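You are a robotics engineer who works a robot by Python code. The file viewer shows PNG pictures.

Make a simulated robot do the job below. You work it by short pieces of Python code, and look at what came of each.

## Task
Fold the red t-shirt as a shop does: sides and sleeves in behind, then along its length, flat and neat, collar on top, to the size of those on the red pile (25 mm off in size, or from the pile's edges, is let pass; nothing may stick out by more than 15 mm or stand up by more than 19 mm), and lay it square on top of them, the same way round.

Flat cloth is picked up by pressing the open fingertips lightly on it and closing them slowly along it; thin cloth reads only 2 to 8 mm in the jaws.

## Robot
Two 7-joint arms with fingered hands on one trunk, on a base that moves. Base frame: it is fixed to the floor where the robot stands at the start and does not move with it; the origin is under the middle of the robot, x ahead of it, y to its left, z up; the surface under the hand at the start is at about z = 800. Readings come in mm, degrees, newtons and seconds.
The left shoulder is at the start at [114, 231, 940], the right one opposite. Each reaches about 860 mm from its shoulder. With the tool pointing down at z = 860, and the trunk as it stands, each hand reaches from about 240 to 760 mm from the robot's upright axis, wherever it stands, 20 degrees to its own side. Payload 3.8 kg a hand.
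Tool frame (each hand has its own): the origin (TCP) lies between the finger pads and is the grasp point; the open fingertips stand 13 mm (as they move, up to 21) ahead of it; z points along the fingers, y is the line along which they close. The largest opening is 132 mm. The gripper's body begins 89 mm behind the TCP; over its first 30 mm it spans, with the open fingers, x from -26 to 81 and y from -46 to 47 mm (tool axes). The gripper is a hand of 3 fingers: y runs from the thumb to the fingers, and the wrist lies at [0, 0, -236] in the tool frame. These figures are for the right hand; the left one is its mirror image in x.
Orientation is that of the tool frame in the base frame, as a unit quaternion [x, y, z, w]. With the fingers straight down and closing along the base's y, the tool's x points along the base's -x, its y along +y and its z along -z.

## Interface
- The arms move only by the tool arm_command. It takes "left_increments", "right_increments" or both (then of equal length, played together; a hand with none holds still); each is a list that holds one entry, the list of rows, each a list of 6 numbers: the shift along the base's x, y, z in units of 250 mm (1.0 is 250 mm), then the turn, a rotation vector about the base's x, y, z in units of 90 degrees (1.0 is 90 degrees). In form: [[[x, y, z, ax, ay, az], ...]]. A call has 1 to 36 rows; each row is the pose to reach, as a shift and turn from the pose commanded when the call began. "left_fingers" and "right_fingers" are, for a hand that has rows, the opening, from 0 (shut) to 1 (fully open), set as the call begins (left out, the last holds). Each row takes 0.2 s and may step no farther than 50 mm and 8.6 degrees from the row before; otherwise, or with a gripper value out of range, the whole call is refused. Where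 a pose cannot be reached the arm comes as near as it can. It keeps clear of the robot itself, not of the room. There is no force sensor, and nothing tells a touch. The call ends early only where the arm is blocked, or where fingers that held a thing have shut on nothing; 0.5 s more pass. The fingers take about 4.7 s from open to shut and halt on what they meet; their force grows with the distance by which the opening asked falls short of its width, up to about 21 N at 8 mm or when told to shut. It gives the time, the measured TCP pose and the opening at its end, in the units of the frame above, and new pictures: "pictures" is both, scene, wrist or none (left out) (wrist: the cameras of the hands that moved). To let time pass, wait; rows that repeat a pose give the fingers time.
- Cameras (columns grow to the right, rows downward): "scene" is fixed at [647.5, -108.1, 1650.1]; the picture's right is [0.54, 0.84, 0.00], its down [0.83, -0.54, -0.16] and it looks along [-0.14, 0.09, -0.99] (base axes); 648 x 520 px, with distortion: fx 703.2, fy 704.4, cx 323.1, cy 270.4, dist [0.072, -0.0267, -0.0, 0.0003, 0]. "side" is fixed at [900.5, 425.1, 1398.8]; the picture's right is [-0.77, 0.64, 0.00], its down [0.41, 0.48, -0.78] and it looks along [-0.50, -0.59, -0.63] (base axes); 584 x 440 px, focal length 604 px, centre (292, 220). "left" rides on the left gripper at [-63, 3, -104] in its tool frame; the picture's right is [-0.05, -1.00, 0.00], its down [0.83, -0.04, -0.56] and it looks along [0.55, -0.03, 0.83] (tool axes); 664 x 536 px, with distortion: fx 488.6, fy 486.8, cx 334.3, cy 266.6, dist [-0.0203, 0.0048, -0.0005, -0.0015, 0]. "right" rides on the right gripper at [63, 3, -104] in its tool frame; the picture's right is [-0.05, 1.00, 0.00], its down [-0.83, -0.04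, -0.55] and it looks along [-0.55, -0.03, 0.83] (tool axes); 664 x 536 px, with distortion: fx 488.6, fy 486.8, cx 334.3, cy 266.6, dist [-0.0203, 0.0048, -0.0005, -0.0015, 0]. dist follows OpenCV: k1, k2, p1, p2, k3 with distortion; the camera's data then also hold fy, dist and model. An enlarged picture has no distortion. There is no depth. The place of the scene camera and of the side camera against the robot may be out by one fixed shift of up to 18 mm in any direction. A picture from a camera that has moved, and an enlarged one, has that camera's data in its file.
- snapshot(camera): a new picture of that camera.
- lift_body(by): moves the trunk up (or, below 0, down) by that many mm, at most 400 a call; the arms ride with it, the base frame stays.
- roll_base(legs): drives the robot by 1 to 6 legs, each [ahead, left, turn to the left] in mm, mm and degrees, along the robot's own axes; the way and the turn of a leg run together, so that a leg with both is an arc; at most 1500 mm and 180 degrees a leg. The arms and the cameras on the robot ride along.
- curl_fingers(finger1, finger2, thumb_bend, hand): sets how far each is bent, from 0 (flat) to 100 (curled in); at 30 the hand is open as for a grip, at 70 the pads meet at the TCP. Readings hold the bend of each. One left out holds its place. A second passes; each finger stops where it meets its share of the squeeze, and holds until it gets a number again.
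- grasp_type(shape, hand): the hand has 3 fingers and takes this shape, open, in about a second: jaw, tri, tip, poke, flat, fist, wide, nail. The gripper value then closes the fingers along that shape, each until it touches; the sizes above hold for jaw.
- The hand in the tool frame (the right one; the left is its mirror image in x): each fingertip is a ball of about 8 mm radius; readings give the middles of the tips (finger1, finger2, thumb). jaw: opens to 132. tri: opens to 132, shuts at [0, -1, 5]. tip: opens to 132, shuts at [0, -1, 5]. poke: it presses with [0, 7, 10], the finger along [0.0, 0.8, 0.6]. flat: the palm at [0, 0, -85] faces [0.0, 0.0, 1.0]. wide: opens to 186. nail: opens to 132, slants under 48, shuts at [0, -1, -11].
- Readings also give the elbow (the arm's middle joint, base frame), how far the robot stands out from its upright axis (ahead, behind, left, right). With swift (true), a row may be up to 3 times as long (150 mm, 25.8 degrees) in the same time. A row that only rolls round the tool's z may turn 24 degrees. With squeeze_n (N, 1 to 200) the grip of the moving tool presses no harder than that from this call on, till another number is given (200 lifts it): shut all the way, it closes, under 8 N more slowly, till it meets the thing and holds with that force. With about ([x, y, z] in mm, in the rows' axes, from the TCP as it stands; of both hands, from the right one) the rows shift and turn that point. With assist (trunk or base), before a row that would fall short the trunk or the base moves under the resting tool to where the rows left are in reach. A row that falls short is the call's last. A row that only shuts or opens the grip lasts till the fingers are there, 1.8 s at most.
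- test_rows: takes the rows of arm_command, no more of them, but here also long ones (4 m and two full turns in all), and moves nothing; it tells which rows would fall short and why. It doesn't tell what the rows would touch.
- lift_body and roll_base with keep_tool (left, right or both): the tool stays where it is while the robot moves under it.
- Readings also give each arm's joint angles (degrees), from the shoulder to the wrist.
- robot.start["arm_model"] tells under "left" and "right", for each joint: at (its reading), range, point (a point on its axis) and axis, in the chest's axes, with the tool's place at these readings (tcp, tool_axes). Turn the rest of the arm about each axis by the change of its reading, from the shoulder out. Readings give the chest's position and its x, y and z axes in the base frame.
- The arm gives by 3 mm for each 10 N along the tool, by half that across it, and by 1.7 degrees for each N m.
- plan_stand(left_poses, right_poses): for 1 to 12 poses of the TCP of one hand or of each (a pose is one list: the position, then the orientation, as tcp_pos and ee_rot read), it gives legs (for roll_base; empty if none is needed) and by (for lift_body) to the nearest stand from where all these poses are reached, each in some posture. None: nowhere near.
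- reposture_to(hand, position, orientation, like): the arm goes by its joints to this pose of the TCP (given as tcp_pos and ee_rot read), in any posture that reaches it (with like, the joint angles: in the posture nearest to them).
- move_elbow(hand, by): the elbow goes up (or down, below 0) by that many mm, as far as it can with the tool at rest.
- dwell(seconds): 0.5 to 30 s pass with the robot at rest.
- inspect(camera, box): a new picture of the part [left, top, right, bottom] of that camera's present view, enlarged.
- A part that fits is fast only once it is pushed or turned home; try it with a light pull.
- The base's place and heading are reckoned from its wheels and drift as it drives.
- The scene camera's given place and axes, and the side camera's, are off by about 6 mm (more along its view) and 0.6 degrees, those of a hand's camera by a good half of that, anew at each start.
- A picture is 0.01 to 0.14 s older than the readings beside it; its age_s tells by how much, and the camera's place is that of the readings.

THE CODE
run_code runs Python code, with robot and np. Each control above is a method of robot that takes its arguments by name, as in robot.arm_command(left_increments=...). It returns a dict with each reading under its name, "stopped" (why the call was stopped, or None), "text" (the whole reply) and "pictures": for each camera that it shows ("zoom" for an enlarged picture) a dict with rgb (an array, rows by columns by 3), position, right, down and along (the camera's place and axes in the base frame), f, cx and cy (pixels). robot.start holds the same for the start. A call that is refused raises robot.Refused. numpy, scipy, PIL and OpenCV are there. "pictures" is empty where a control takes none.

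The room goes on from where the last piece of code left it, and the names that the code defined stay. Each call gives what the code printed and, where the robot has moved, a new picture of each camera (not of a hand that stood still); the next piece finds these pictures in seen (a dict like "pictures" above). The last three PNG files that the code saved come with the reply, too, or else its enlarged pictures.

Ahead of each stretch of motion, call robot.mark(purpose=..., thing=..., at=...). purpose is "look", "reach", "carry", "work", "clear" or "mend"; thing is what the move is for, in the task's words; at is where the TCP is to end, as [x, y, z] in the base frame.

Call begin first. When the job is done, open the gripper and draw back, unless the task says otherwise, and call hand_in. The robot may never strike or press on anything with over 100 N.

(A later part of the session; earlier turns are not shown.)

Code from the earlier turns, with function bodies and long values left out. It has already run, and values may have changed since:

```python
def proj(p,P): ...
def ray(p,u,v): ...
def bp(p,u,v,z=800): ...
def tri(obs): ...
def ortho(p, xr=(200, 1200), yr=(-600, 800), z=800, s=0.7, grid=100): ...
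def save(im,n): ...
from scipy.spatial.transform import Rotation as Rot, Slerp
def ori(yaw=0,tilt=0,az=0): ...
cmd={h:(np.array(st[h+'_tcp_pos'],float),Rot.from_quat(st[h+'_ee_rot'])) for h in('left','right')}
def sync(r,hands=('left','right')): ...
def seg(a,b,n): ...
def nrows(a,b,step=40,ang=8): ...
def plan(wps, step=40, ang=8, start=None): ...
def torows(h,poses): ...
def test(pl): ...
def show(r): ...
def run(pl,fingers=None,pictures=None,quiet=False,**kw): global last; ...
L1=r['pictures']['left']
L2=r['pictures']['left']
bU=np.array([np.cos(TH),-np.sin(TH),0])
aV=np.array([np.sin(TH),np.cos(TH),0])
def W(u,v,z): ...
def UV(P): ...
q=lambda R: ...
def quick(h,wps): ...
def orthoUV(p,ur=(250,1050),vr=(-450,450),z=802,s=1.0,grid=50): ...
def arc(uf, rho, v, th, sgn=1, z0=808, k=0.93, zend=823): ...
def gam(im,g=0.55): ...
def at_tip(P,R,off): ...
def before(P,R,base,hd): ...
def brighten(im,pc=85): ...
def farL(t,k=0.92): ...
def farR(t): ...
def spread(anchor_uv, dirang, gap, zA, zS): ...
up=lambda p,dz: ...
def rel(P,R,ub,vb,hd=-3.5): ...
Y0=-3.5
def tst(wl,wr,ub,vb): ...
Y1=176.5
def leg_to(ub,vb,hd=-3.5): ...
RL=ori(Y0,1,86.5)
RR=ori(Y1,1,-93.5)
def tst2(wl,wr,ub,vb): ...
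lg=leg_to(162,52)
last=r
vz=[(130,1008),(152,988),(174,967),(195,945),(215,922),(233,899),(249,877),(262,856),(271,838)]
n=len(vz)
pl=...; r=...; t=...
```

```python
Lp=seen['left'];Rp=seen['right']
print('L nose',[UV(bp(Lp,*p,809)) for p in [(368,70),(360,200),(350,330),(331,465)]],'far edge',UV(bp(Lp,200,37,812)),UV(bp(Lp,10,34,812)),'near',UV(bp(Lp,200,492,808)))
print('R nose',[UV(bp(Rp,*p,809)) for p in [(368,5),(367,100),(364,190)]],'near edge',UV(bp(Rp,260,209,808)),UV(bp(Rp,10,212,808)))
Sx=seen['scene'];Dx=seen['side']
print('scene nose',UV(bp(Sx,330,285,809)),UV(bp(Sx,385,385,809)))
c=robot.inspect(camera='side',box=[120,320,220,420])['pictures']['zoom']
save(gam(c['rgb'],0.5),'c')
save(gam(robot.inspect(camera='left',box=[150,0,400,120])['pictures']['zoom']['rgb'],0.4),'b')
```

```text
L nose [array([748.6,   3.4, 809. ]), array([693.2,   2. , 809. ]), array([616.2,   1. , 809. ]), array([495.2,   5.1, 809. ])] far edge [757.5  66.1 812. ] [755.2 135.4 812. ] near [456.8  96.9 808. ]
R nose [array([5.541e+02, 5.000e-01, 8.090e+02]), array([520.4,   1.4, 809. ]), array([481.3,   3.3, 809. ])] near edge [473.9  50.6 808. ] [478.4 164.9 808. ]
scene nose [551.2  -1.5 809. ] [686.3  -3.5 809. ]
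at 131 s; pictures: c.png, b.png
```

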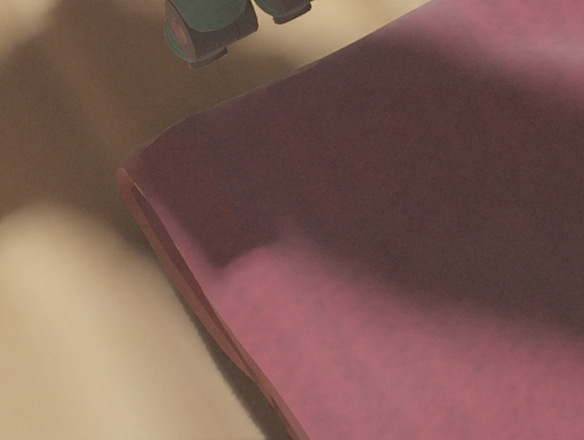

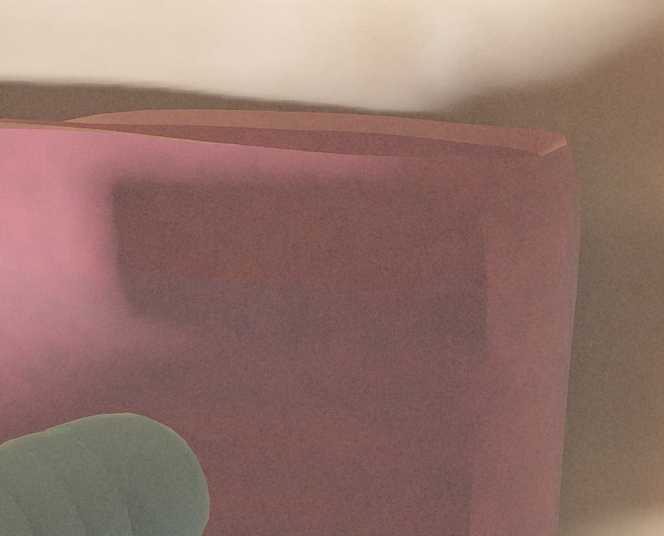

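```python
RL=ori(Y0,10.6,86.5);RR=ori(Y1,8.7,86.5)
uL,uR=729,504
fL=at_tip(W(uL,40.5,815.5),RL,[0,25,5]);fR=at_tip(W(uR,40.5,815.5),RR,[0,-26,4.2])
pl=plan([{'left':up(fL,30),'right':up(fR,30),'n':5},{'left':up(fL,10),'right':up(fR,10),'n':2},{'left':fL,'right':fR,'n':2}])
t=robot.test_rows(**{h+'_increments':torows(h,pl[h]) for h in pl}); print(t['text'])
if 'every row is in reach' in t['text']:
    r=run(pl,fingers={'left':34/132,'right':34/132},pictures='wrist'); print(r['left_fingertips'],r['right_fingertips'])
    save(gam(r['pictures']['left']['rgb'],0.45),'a');save(gam(r['pictures']['right']['rgb'],0.45),'b')
```

```text
every row is in reach
left fingertips at the last pose, as now bent (base frame): [[743.0, 6.0, 817.0], [719.0, 7.0, 817.0], [727.0, -65.0, 805.0]]
right fingertips at the last pose, as now bent (base frame): [[514.0, -52.0, 805.0], [490.0, -50.0, 805.0], [506.0, 21.0, 817.0]]
t 132.7 stopped None
left [728.9, -29.1, 818.2] cmd [728.6 -29.5 815.8] dR 0.3 gap 34.8 q [109.3, 11.8, -93.8, 45.2, -83.5, 83.0, -34.1] elb [549.1, 158.1, 1123.0]
right [503.8, -16.5, 817.7] cmd [503.9 -16.6 815.7] dR 0.4 gap 34.8 q [105.2, 47.2, -95.0, 125.4, -101.6, 62.0, 12.7] elb [513.2, -331.3, 1156.1]
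base [165.7, 31.3, -3.5] chest [183.4, 32.4, 1133.7]
[[-11.8, 25.1, 5.1], [12.2, 25.5, 4.8], [-0.2, -24.6, 4.1]] [[11.6, 25.3, 4.3], [-11.7, 25.2, 5.6], [0.4, -25.9, 3.7]]
at 133 s; pictures: scene, right, left, side, a.png, b.png
```

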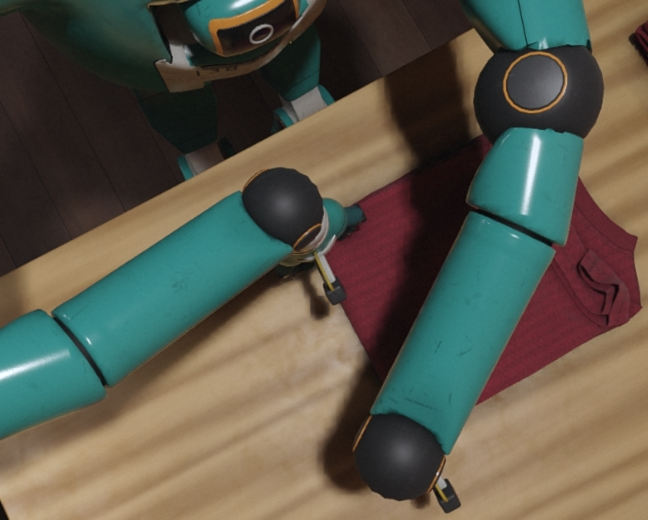

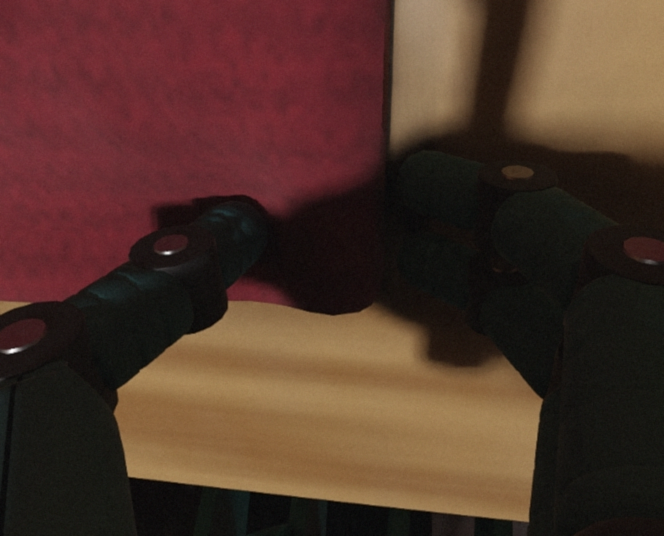

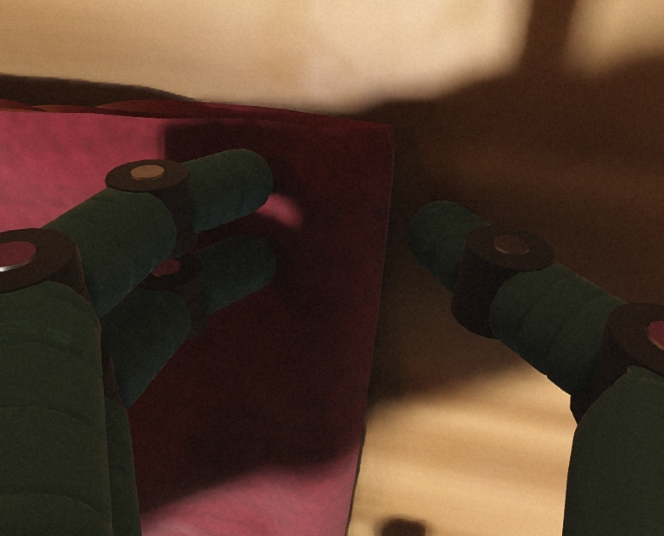

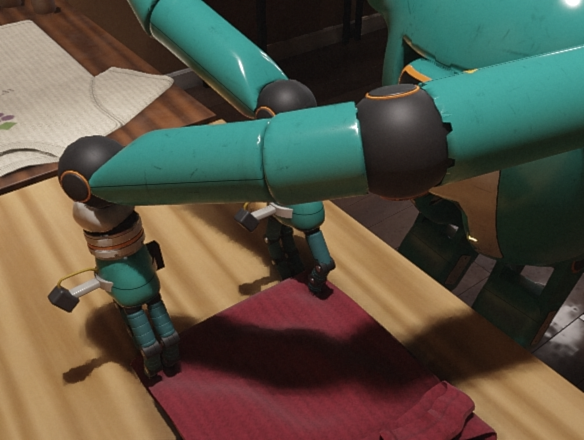

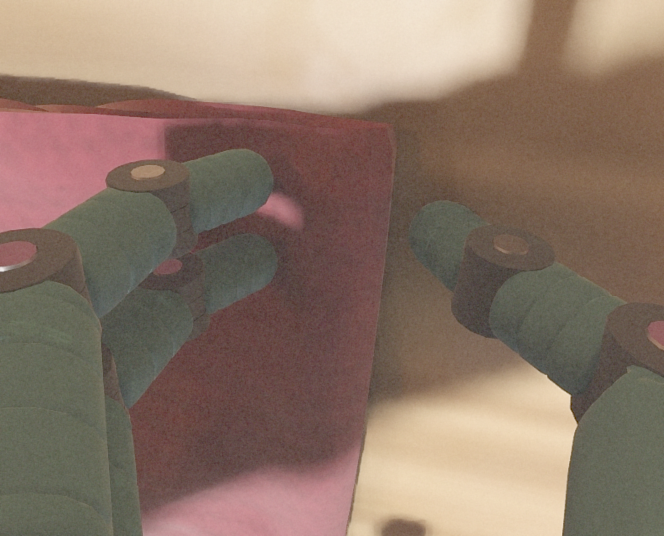

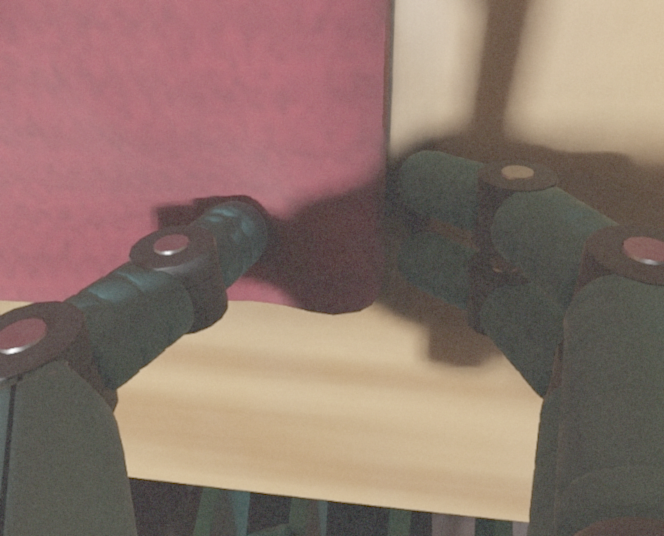

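```python
RL2=ori(Y0,18,86.5);RR2=ori(Y1,16,86.5)
eL=at_tip(W(uL,40.5,816),RL2,[0,11,5]);eR=at_tip(W(uR,40.5,816),RR2,[0,-12,4.2])
robot.mark(purpose='work',thing='red t-shirt, pinch folded end',at=[float(v) for v in eL[0]])
r=run(plan([{'left':eL,'right':eR,'n':5},{'left':up(eL,1),'right':up(eR,1),'n':4}]),fingers={'left':0,'right':0}); print(r['left_fingertips'],r['right_fingertips'])
a=robot.inspect(camera='left',box=[200,80,500,330])['pictures']['zoom'];b=robot.inspect(camera='right',box=[200,100,500,350])['pictures']['zoom']
c=robot.inspect(camera='side',box=[115,310,215,410])['pictures']['zoom']
save(brighten(a['rgb'],80),'a');save(brighten(b['rgb'],80),'b');save(gam(c['rgb'],0.45),'c')
```

```text
t 135.4 stopped None
left [729.3, -15.4, 819.5] cmd [729.4 -16.1 818.4] dR 0.2 gap 0.7 q [110.0, 6.8, -96.6, 37.9, -84.6, 88.6, -36.4] elb [538.1, 132.0, 1117.9]
right [504.1, -2.5, 817.6] cmd [504.8  -3.  817.7] dR 0.3 gap 0.0 q [101.7, 50.1, -93.3, 126.8, -104.8, 55.9, 11.6] elb [504.8, -350.1, 1144.1]
base [165.7, 31.4, -3.5] chest [183.8, 32.5, 1133.5]
[[-11.9, 11.2, 5.4], [12.0, 9.0, 6.1], [0.2, -9.5, 3.9]] [[12.5, 5.3, 5.8], [-11.1, 5.4, 6.8], [-0.4, -14.1, 4.4]]
at 136 s; pictures: scene, right, left, side, a.png, b.png, c.png
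```

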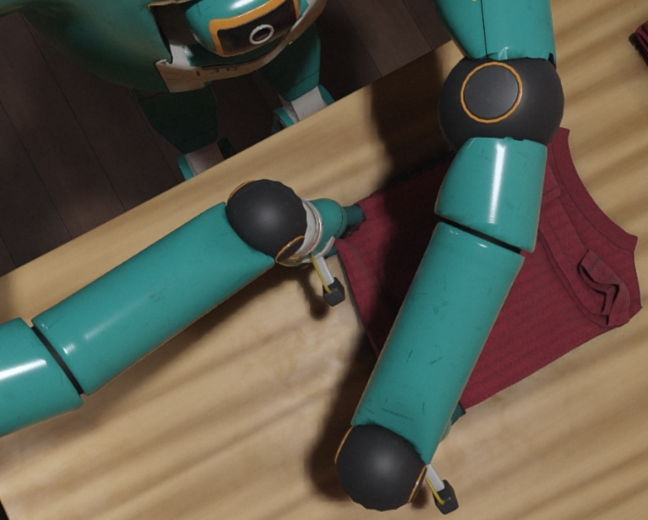

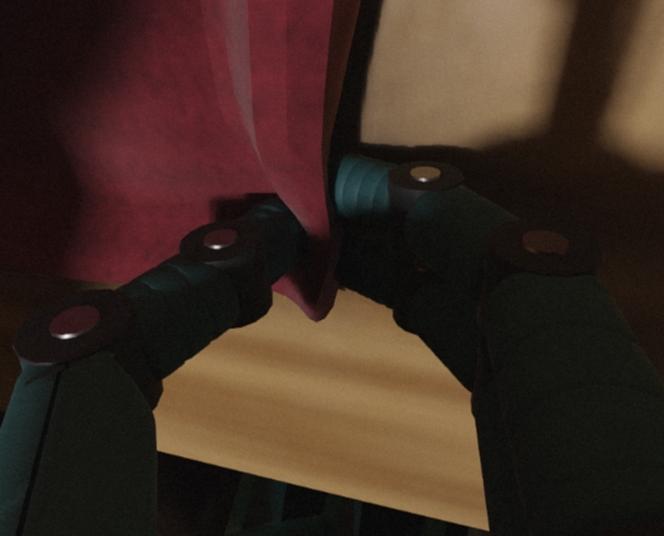

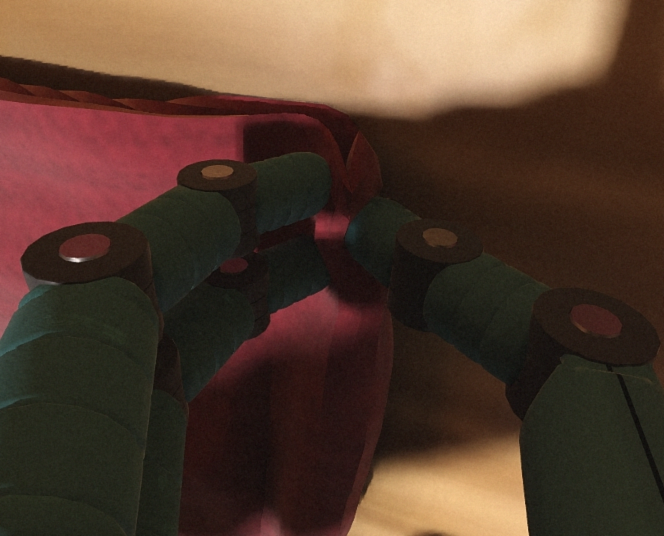

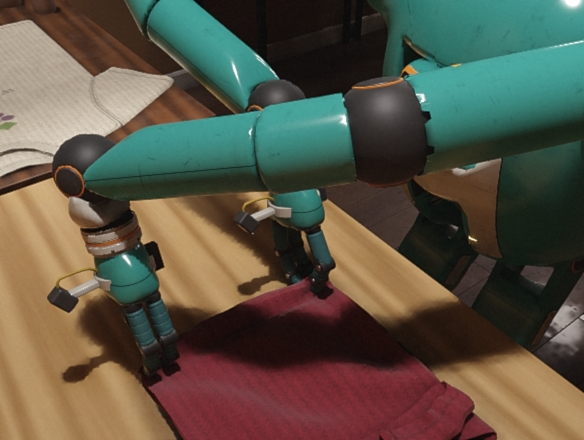

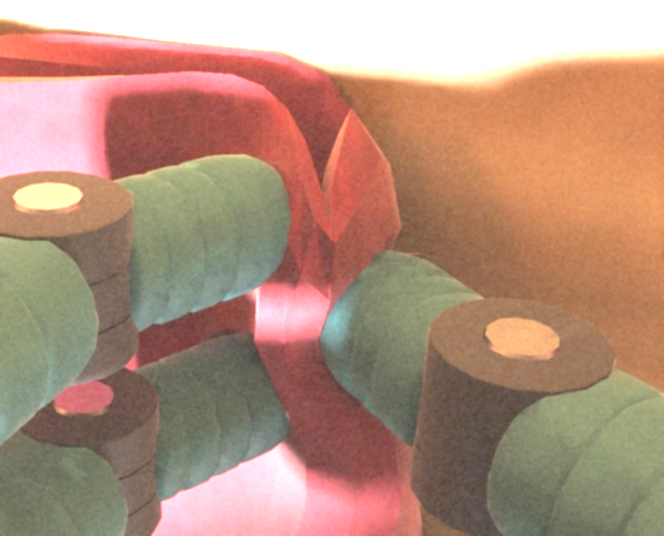

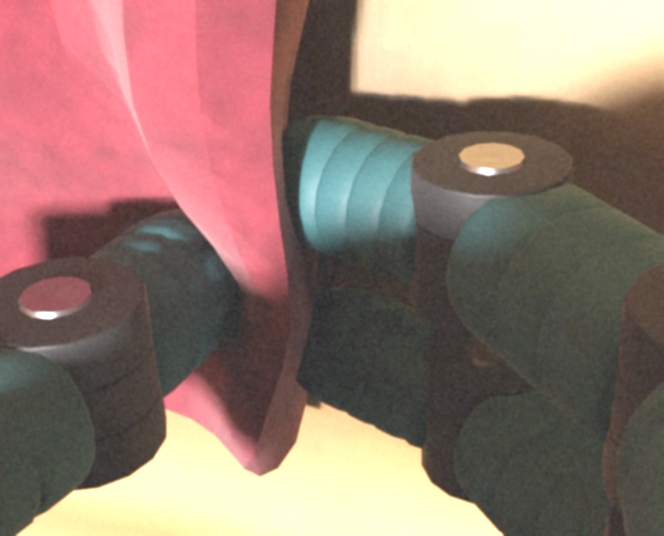

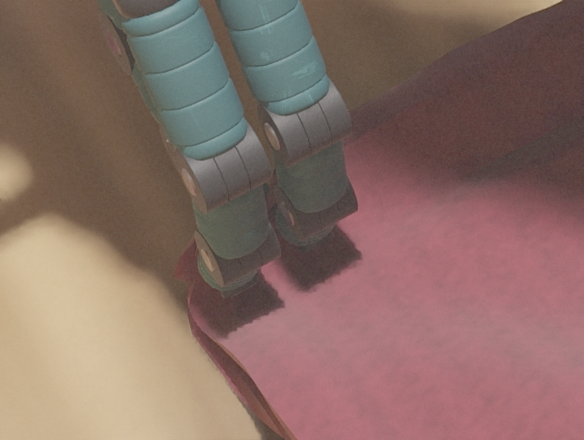

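```python
robot.mark(purpose='carry',thing='folded red t-shirt, to the red pile',at=[float(v) for v in W(480,730,865)])
v0=UV(cmd['left'][0])[1];print(v0,UV(cmd['right'][0]))
pl=plan([{'left':(W(uL,v0+2,840),RL2),'right':(W(uR,v0+2,840),RR2),'n':2},
         {'left':(W(uL+1,v0+45,1000),ori(Y0,5,86.5)),'right':(W(uR-1,v0+45,1000),ori(Y1,5,86.5)),'step':25}])
t=robot.test_rows(**{h+'_increments':torows(h,pl[h]) for h in pl}); print(t['text'])
if 'every row is in reach' in t['text']:
    r=run(pl); print(r['left_fingertips'],r['right_fingertips'])
```

```text
28.5 [504.   27.8 817.7]
every row is in reach
left fingertips at the last pose, as now bent (base frame): [[746.0, 40.0, 996.0], [722.0, 39.0, 995.0], [733.0, 21.0, 995.0]]
right fingertips at the last pose, as now bent (base frame): [[518.0, 38.0, 994.0], [494.0, 38.0, 993.0], [507.0, 57.0, 996.0]]
t 138.8 stopped None
left [733.1, 29.4, 1000.8] cmd [ 733.1   28.8 1000. ] dR 0.2 gap 0.7 q [122.7, 33.2, -86.8, 64.0, -74.2, 92.9, -34.2] elb [555.9, 250.9, 1233.0]
right [506.0, 43.9, 1000.6] cmd [ 506.5   42.7 1000. ] dR 0.1 gap 0.0 q [126.5, 42.7, -80.0, 116.5, -71.1, 77.2, 9.8] elb [508.0, -273.8, 1266.8]
base [165.7, 31.4, -3.5] chest [185.0, 32.3, 1132.4]
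[[-13.1, 9.8, 4.8], [12.5, 8.3, 6.2], [0.2, -9.5, 3.9]] [[12.5, 5.3, 5.8], [-11.1, 5.4, 6.8], [-0.4, -14.1, 4.4]]
at 139 s; pictures: scene, right, left, side
```

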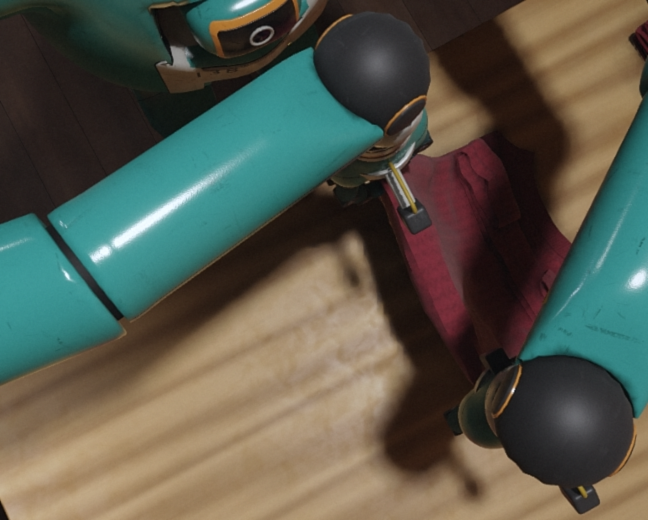

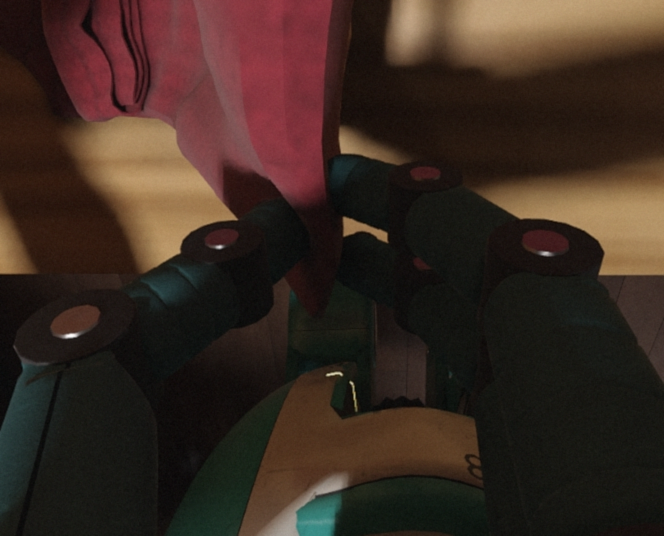

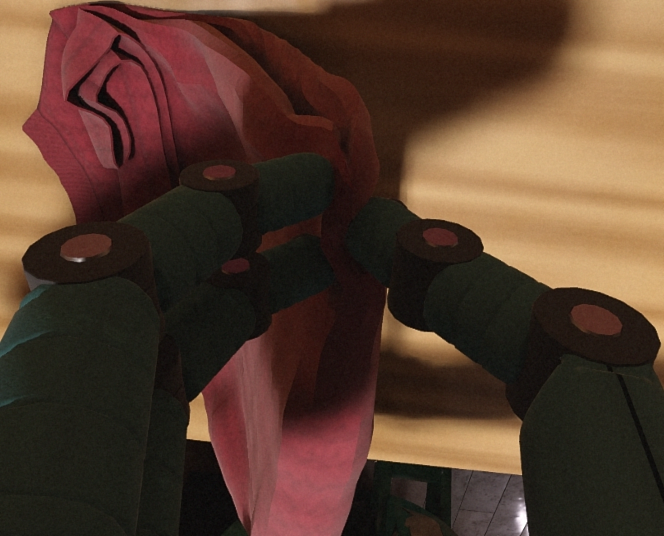

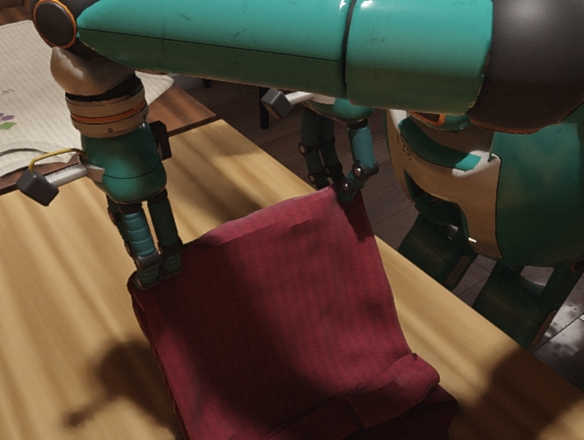

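```python
half=113.5
def pair(uc,vc,z,phi,tilt):
    Z=Rot.from_euler('z',phi,degrees=True); c=W(uc,vc,z); d=Z.apply(bU)*half
    return {'left':(c+d,Z*ori(Y0,-tilt,86.5)),'right':(c-d,Z*ori(Y1,-tilt,86.5))}
wp=[dict(pair(616.5,105,1120,0,0),step=28),dict(pair(616.5,115,1185,0,3),step=22)]
for k in range(1,16):
    s=k/15; e=s*s*(3-2*s)*0.5+0.5*s
    wp.append(dict(pair(616.5+20*e,115-15*e,1185+45*min(1,2*s),90*e,3+37*e),n=1))
pl=plan(wp)
t=robot.test_rows(**{h+'_increments':torows(h,pl[h]) for h in pl}); print(t['text'],len(pl['left']))
```

```text
every row is in reach
left fingertips at the last pose, as now bent (base frame): [[645.0, 187.0, 1220.0], [645.0, 163.0, 1220.0], [658.0, 174.0, 1233.0]]
right fingertips at the last pose, as now bent (base frame): [[643.0, -40.0, 1229.0], [642.0, -64.0, 1229.0], [627.0, -52.0, 1217.0]] 23
at 140 s; pictures: scene, side
```

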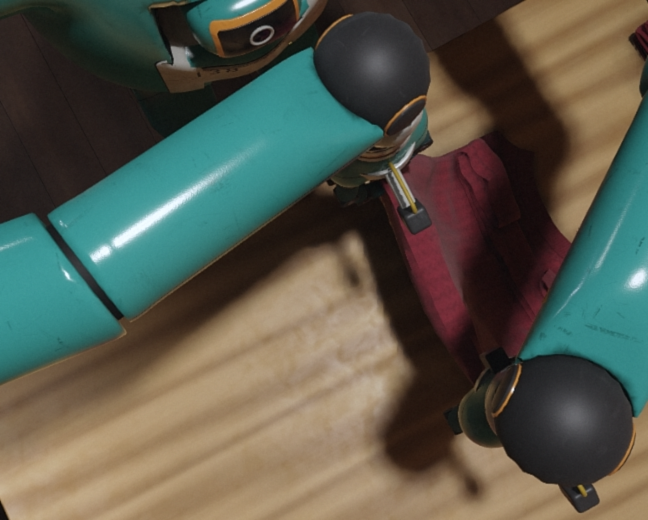

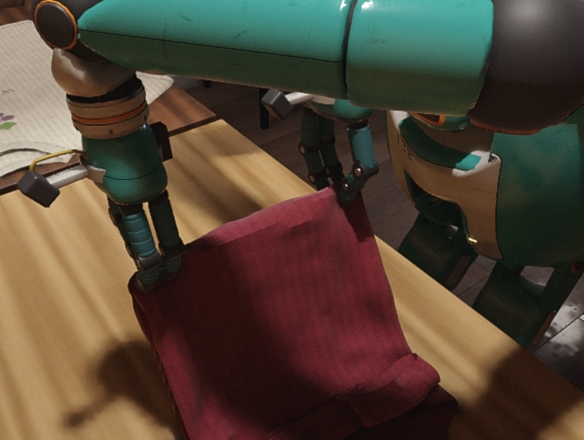

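```python
pl1={h:pl[h][:8] for h in pl};pl2={h:pl[h][8:] for h in pl}
r=run(pl1); print(r['left_fingertips'],r['right_fingertips'])
save(gam(robot.snapshot(camera='side')['pictures']['side']['rgb'],0.55),'a')
```

```text
t 142.1 stopped None
left [735.6, 71.2, 1184.2] cmd [ 735.7   70.2 1185. ] dR 0.3 gap 0.7 q [134.8, 38.2, -79.2, 48.2, -67.6, 108.7, -46.5] elb [526.9, 262.9, 1306.0]
right [509.2, 84.4, 1184.9] cmd [ 509.1   84.1 1185. ] dR 0.1 gap 0.0 q [145.0, 32.0, -72.2, 84.9, -53.5, 102.9, 0.4] elb [469.1, -191.0, 1351.9]
base [165.8, 31.3, -3.5] chest [185.4, 32.2, 1132.5]
[[-13.1, 9.8, 4.8], [12.3, 8.7, 5.3], [0.2, -9.5, 3.9]] [[12.5, 5.3, 5.8], [-12.2, 7.0, 5.8], [0.2, -12.6, 4.2]]
at 142 s; pictures: scene, right, left, side, a.png
```

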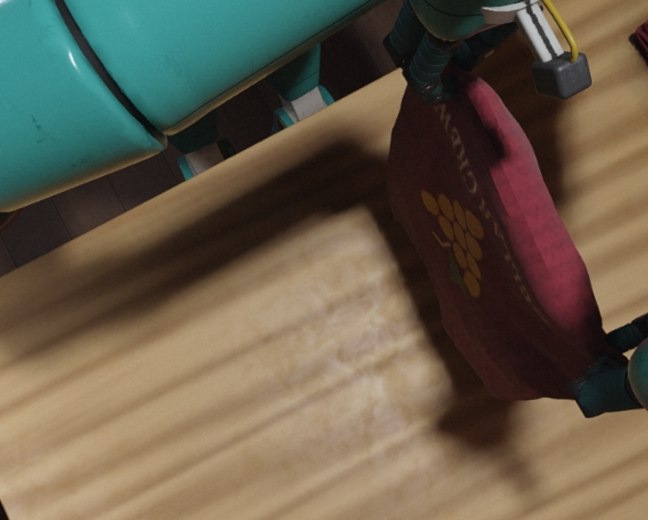

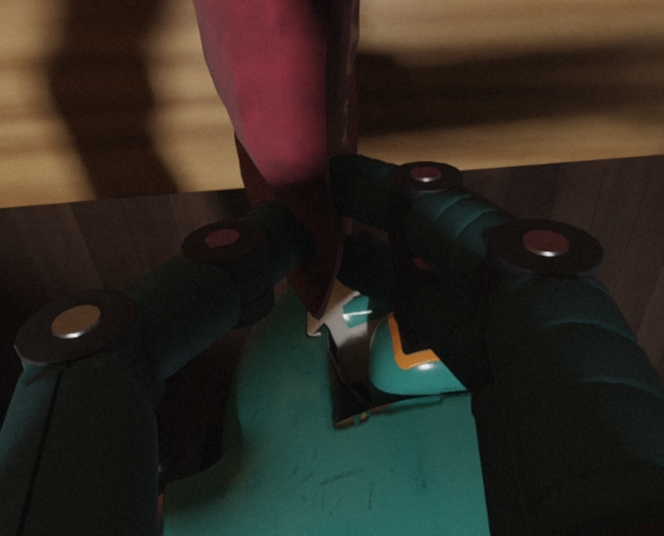

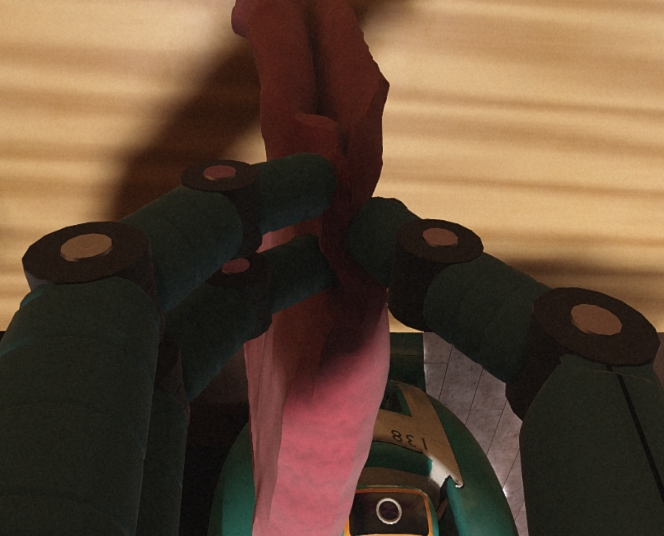

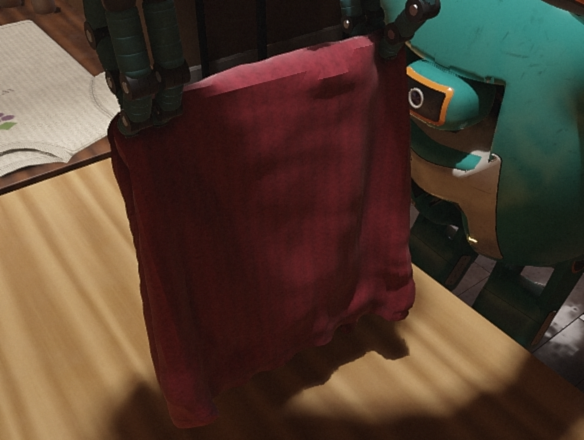

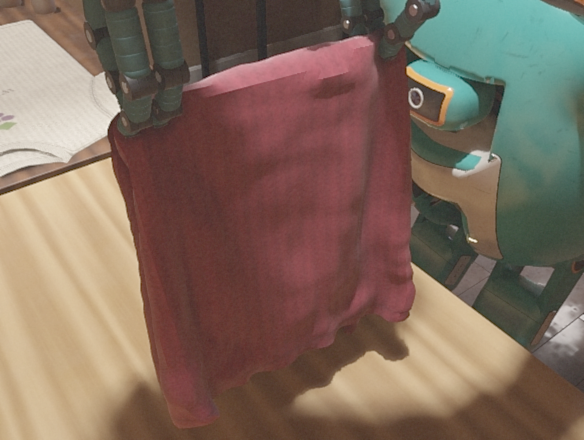

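```python
save(gam(robot.inspect(camera='side',box=[150,260,430,440])['pictures']['zoom']['rgb'],0.5),'b')
r=run(pl2); print(r['left_fingertips'],r['right_fingertips'])
save(gam(robot.snapshot(camera='side')['pictures']['side']['rgb'],0.55),'a')
```

```text
t 147.3 stopped None
left [648.1, 173.5, 1229.6] cmd [ 648.3  174.2 1230. ] dR 0.2 gap 0.4 q [148.1, 78.6, -82.8, 118.3, -84.1, 87.6, 72.0] elb [415.3, 463.0, 1338.9]
right [634.4, -52.1, 1230.3] cmd [ 634.5  -52.3 1230. ] dR 0.1 gap 0.0 q [143.6, 57.9, -73.8, 110.0, -88.0, 94.7, -96.0] elb [434.0, -331.9, 1351.8]
base [165.7, 31.3, -3.5] chest [185.4, 32.3, 1132.1]
[[-12.3, 8.1, 4.1], [12.3, 8.7, 5.3], [-0.2, -8.2, 4.1]] [[12.5, 5.3, 5.8], [-11.7, 6.1, 6.1], [0.0, -11.9, 4.9]]
at 148 s; pictures: scene, right, left, side, b.png, a.png
```

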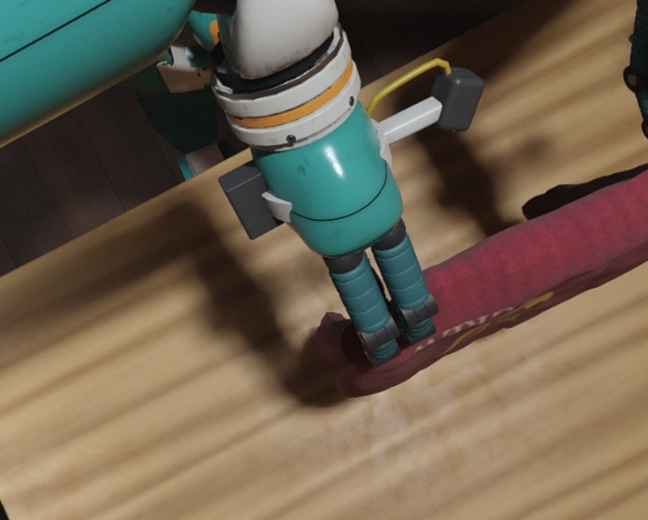

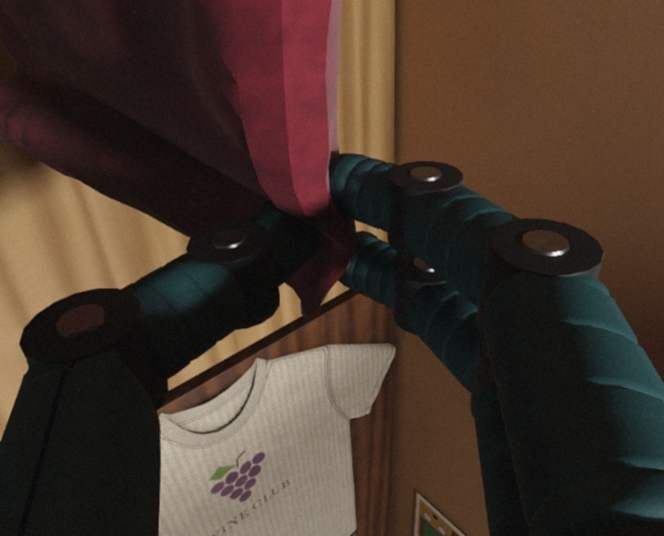

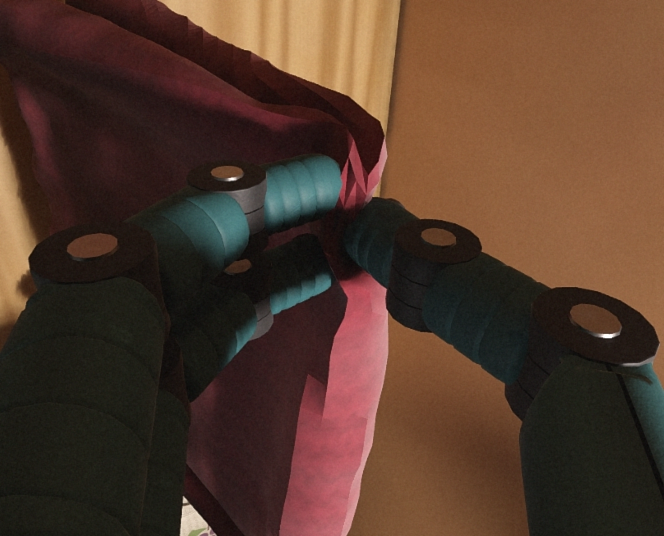

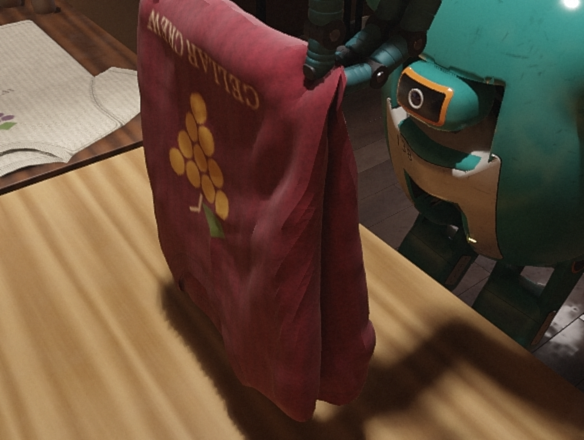

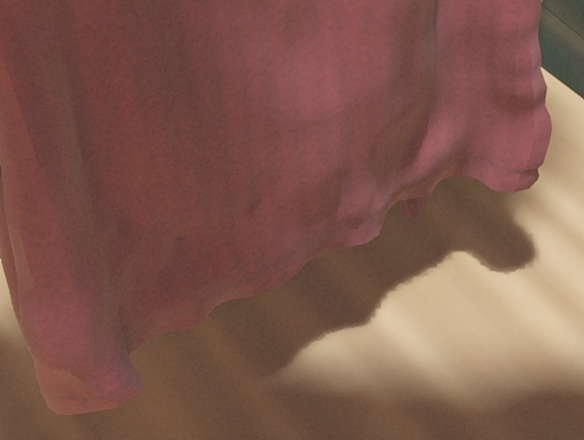

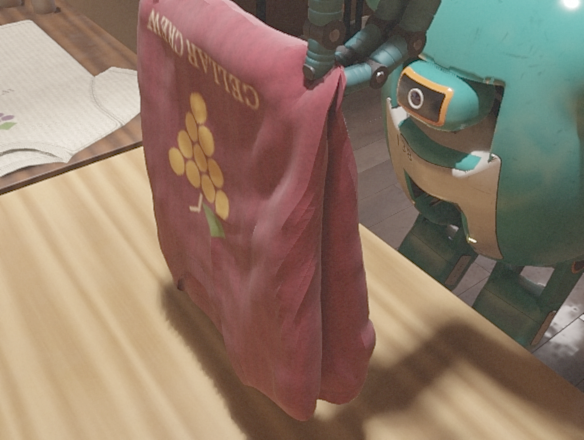

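```python
vc=(UV(cmd['left'][0])[1]+UV(cmd['right'][0])[1])/2; b=UV(np.r_[last['robot x, y, heading'][:2],0]); print(vc,b)
lg=leg_to(162,b[1]+621-vc);print(lg)
r=robot.roll_base(legs=[lg]); last=r; sync(r); show(r); print(UV(cmd['left'][0]),UV(cmd['right'][0]),r['left_fingertips'],r['right_fingertips'])
```

```text
100.0 [163.5  41.4   0. ]
[-1.4801168110623308, 521.0426378084697, 0.0]
t 152.8 stopped None
left [678.3, 688.3, 1229.6] cmd [ 678.3  688.3 1229.6] dR 0.0 gap 0.4 q [148.1, 78.7, -82.8, 118.3, -84.1, 87.5, 71.9] elb [444.0, 977.0, 1338.9]
right [664.3, 462.4, 1230.0] cmd [ 664.3  462.4 1230. ] dR 0.0 gap 0.0 q [143.6, 57.9, -73.8, 110.0, -88.1, 94.7, -96.0] elb [464.0, 182.1, 1351.9]
base [193.3, 550.8, -3.5] chest [215.1, 546.3, 1131.9]
[ 635.   728.4 1229.6] [ 634.8  502.1 1230. ] [[-12.3, 8.1, 4.1], [12.3, 8.7, 5.3], [-0.2, -8.2, 4.1]] [[12.5, 5.3, 5.8], [-11.7, 6.1, 6.1], [0.0, -11.9, 4.9]]
at 153 s; pictures: scene, right, left, side
```

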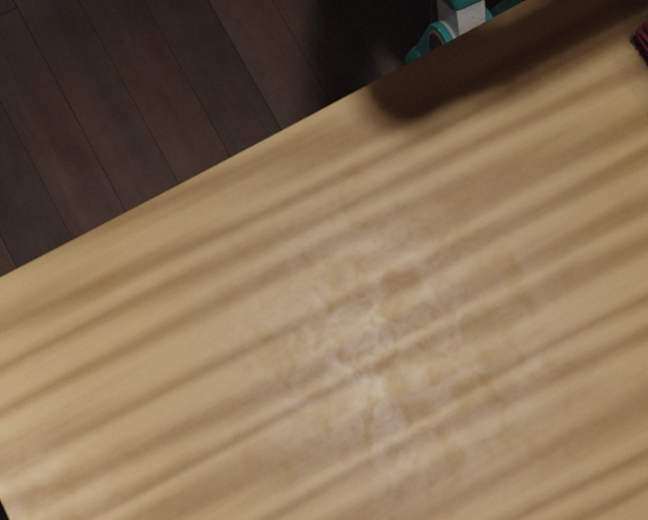

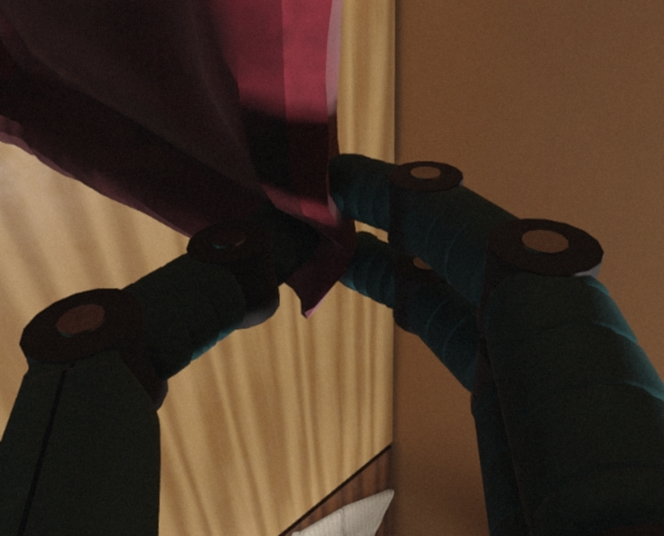

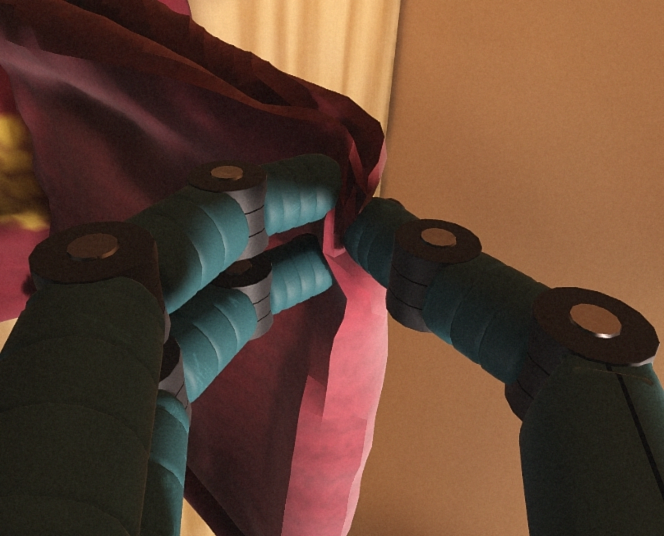

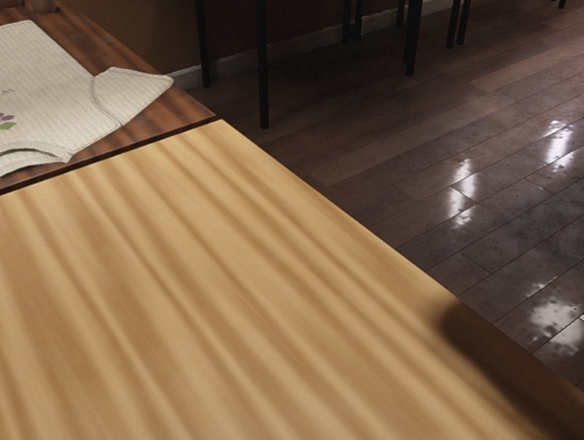

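```python
Lp=seen['left']
A=orthoUV(L2,ur=(430,860),vr=(440,800),s=1.5,z=840,grid=25);Bm=orthoUV(Lp,ur=(430,860),vr=(440,800),s=1.5,z=840,grid=25)
save(np.hstack([gam(A,0.7),gam(Bm,0.6)]),'a')
print('right edge',UV(bp(Lp,2,320,838)),'far-left',UV(bp(Lp,191,15,838)),UV(bp(Lp,187,1,838)),'table far edge',UV(bp(Lp,400,5,800)),UV(bp(Lp,385,190,800)))
print('L1 far edge',UV(bp(L1,5,16,800)),UV(bp(L1,300,42,800)))
```

```text
right edge [567.2 472.3 838. ] far-left [792.7 727.7 838. ] [790.1 739.3 838. ] table far edge [1114.7  725.5  800. ] [1129.7  448.4  800. ]
L1 far edge [1119.8  813.   800. ] [1122.2  377.2  800. ]
at 153 s; pictures: a.png
```

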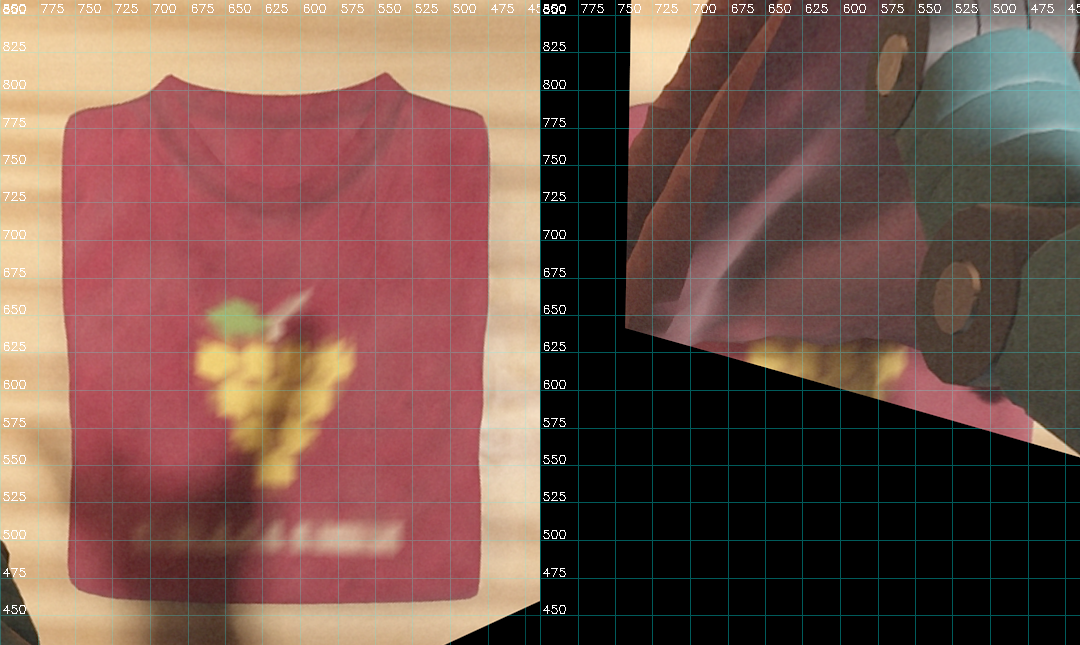

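```python
def onv(p,u,v,vv):
    d=ray(p,u,v);o=np.asarray(p['position']);return UV(o+d*(vv-o@aV)/(d@aV))
Ds=seen['side']
print('grip',onv(Ds,325,75,210),'shoulder corner',onv(Ds,310,421,232),'hem corner',onv(Ds,345,405,232),'hem knee',onv(Ds,375,345,232))
VC=613
def lay(u,z,tilt,vc=None): return pair(u,VC if vc is None else vc,z,90,tilt)
wp=[dict(lay(760,1232,40),step=32),dict(lay(835,1222,40),step=25),dict(lay(857,1203,40),n=2),dict(lay(850,1188,40),n=1),dict(lay(690,1043,45),step=22)]
pl=plan(wp)
t=robot.test_rows(**{h+'_increments':torows(h,pl[h]) for h in pl}); print(t['text'],len(pl['left']))
```

```text
grip [ 648.1  210.  1230.6] shoulder corner [669.1 232.  895.6] hem corner [625.2 232.  882.5] hem knee [593.3 232.  950.7]
every row is in reach
left fingertips at the last pose, as now bent (base frame): [[731.0, 696.0, 1035.0], [730.0, 672.0, 1034.0], [741.0, 683.0, 1046.0]]
right fingertips at the last pose, as now bent (base frame): [[728.0, 468.0, 1042.0], [727.0, 444.0, 1043.0], [713.0, 457.0, 1032.0]] 21
at 153 s; pictures: scene, side
```

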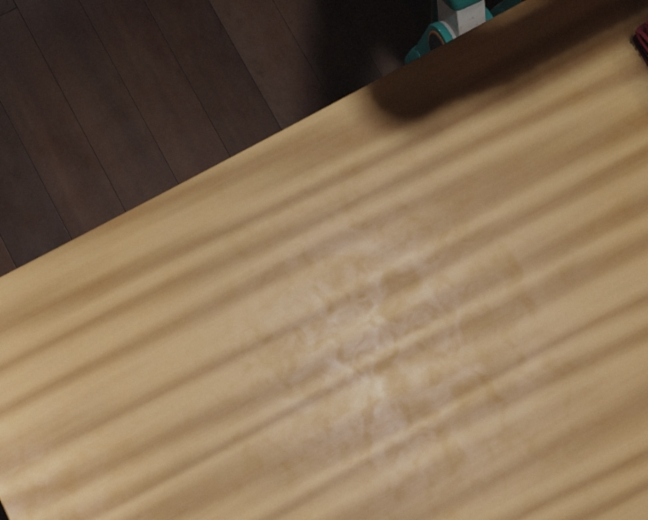

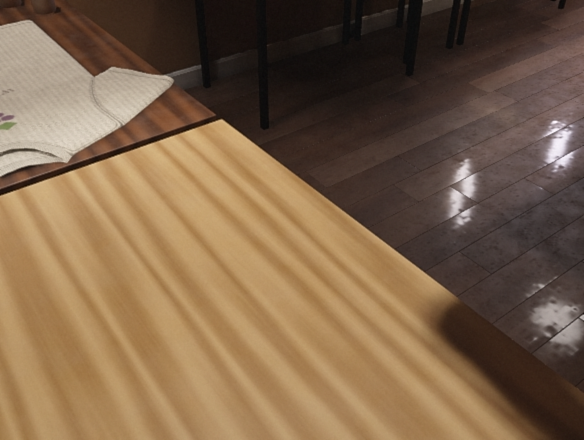

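```python
robot.mark(purpose='carry',thing='folded red t-shirt, lay on the red pile',at=[float(v) for v in W(475,726,868)])
wp=[dict(lay(700,1242,40),step=25),dict(lay(810,1240,42),step=30),dict(lay(845,1228,44),n=2),dict(lay(857,1208,45),n=2),dict(lay(848,1192,45),n=1),dict(lay(690,1046,45),step=22)]
pl=plan(wp)
t=robot.test_rows(**{h+'_increments':torows(h,pl[h]) for h in pl}); print(t['text'],len(pl['left']))
if 'every row is in reach' in t['text']:
    r=run(pl,pictures='wrist'); print(r['left_fingertips'],r['right_fingertips'])
    save(np.hstack([gam(orthoUV(r['pictures'][h],ur=(550,950),vr=(420,800),s=1.4,z=845,grid=25),0.6) for h in('left','right')]),'a')
```

```text
every row is in reach
left fingertips at the last pose, as now bent (base frame): [[731.0, 696.0, 1038.0], [730.0, 672.0, 1037.0], [741.0, 683.0, 1049.0]]
right fingertips at the last pose, as now bent (base frame): [[728.0, 468.0, 1045.0], [727.0, 444.0, 1046.0], [713.0, 457.0, 1035.0]] 22
t 158.8 stopped None
left [733.2, 683.3, 1046.4] cmd [ 733.1  683.  1046. ] dR 0.2 gap 0.4 q [126.8, 76.0, -93.3, 131.3, -118.4, 72.2, 90.8] elb [494.9, 979.0, 1270.9]
right [719.3, 456.7, 1046.2] cmd [ 719.2  456.4 1046. ] dR 0.3 gap 0.0 q [125.0, 55.1, -86.0, 122.7, -117.5, 82.9, -80.5] elb [515.0, 174.1, 1264.0]
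base [193.2, 550.7, -3.5] chest [215.2, 546.1, 1131.0]
[[-12.3, 8.1, 4.1], [12.3, 8.7, 5.3], [-0.2, -8.2, 4.1]] [[12.5, 5.3, 5.8], [-11.7, 6.1, 6.1], [0.0, -11.9, 4.9]]
at 159 s; pictures: scene, right, left, side, a.png
```

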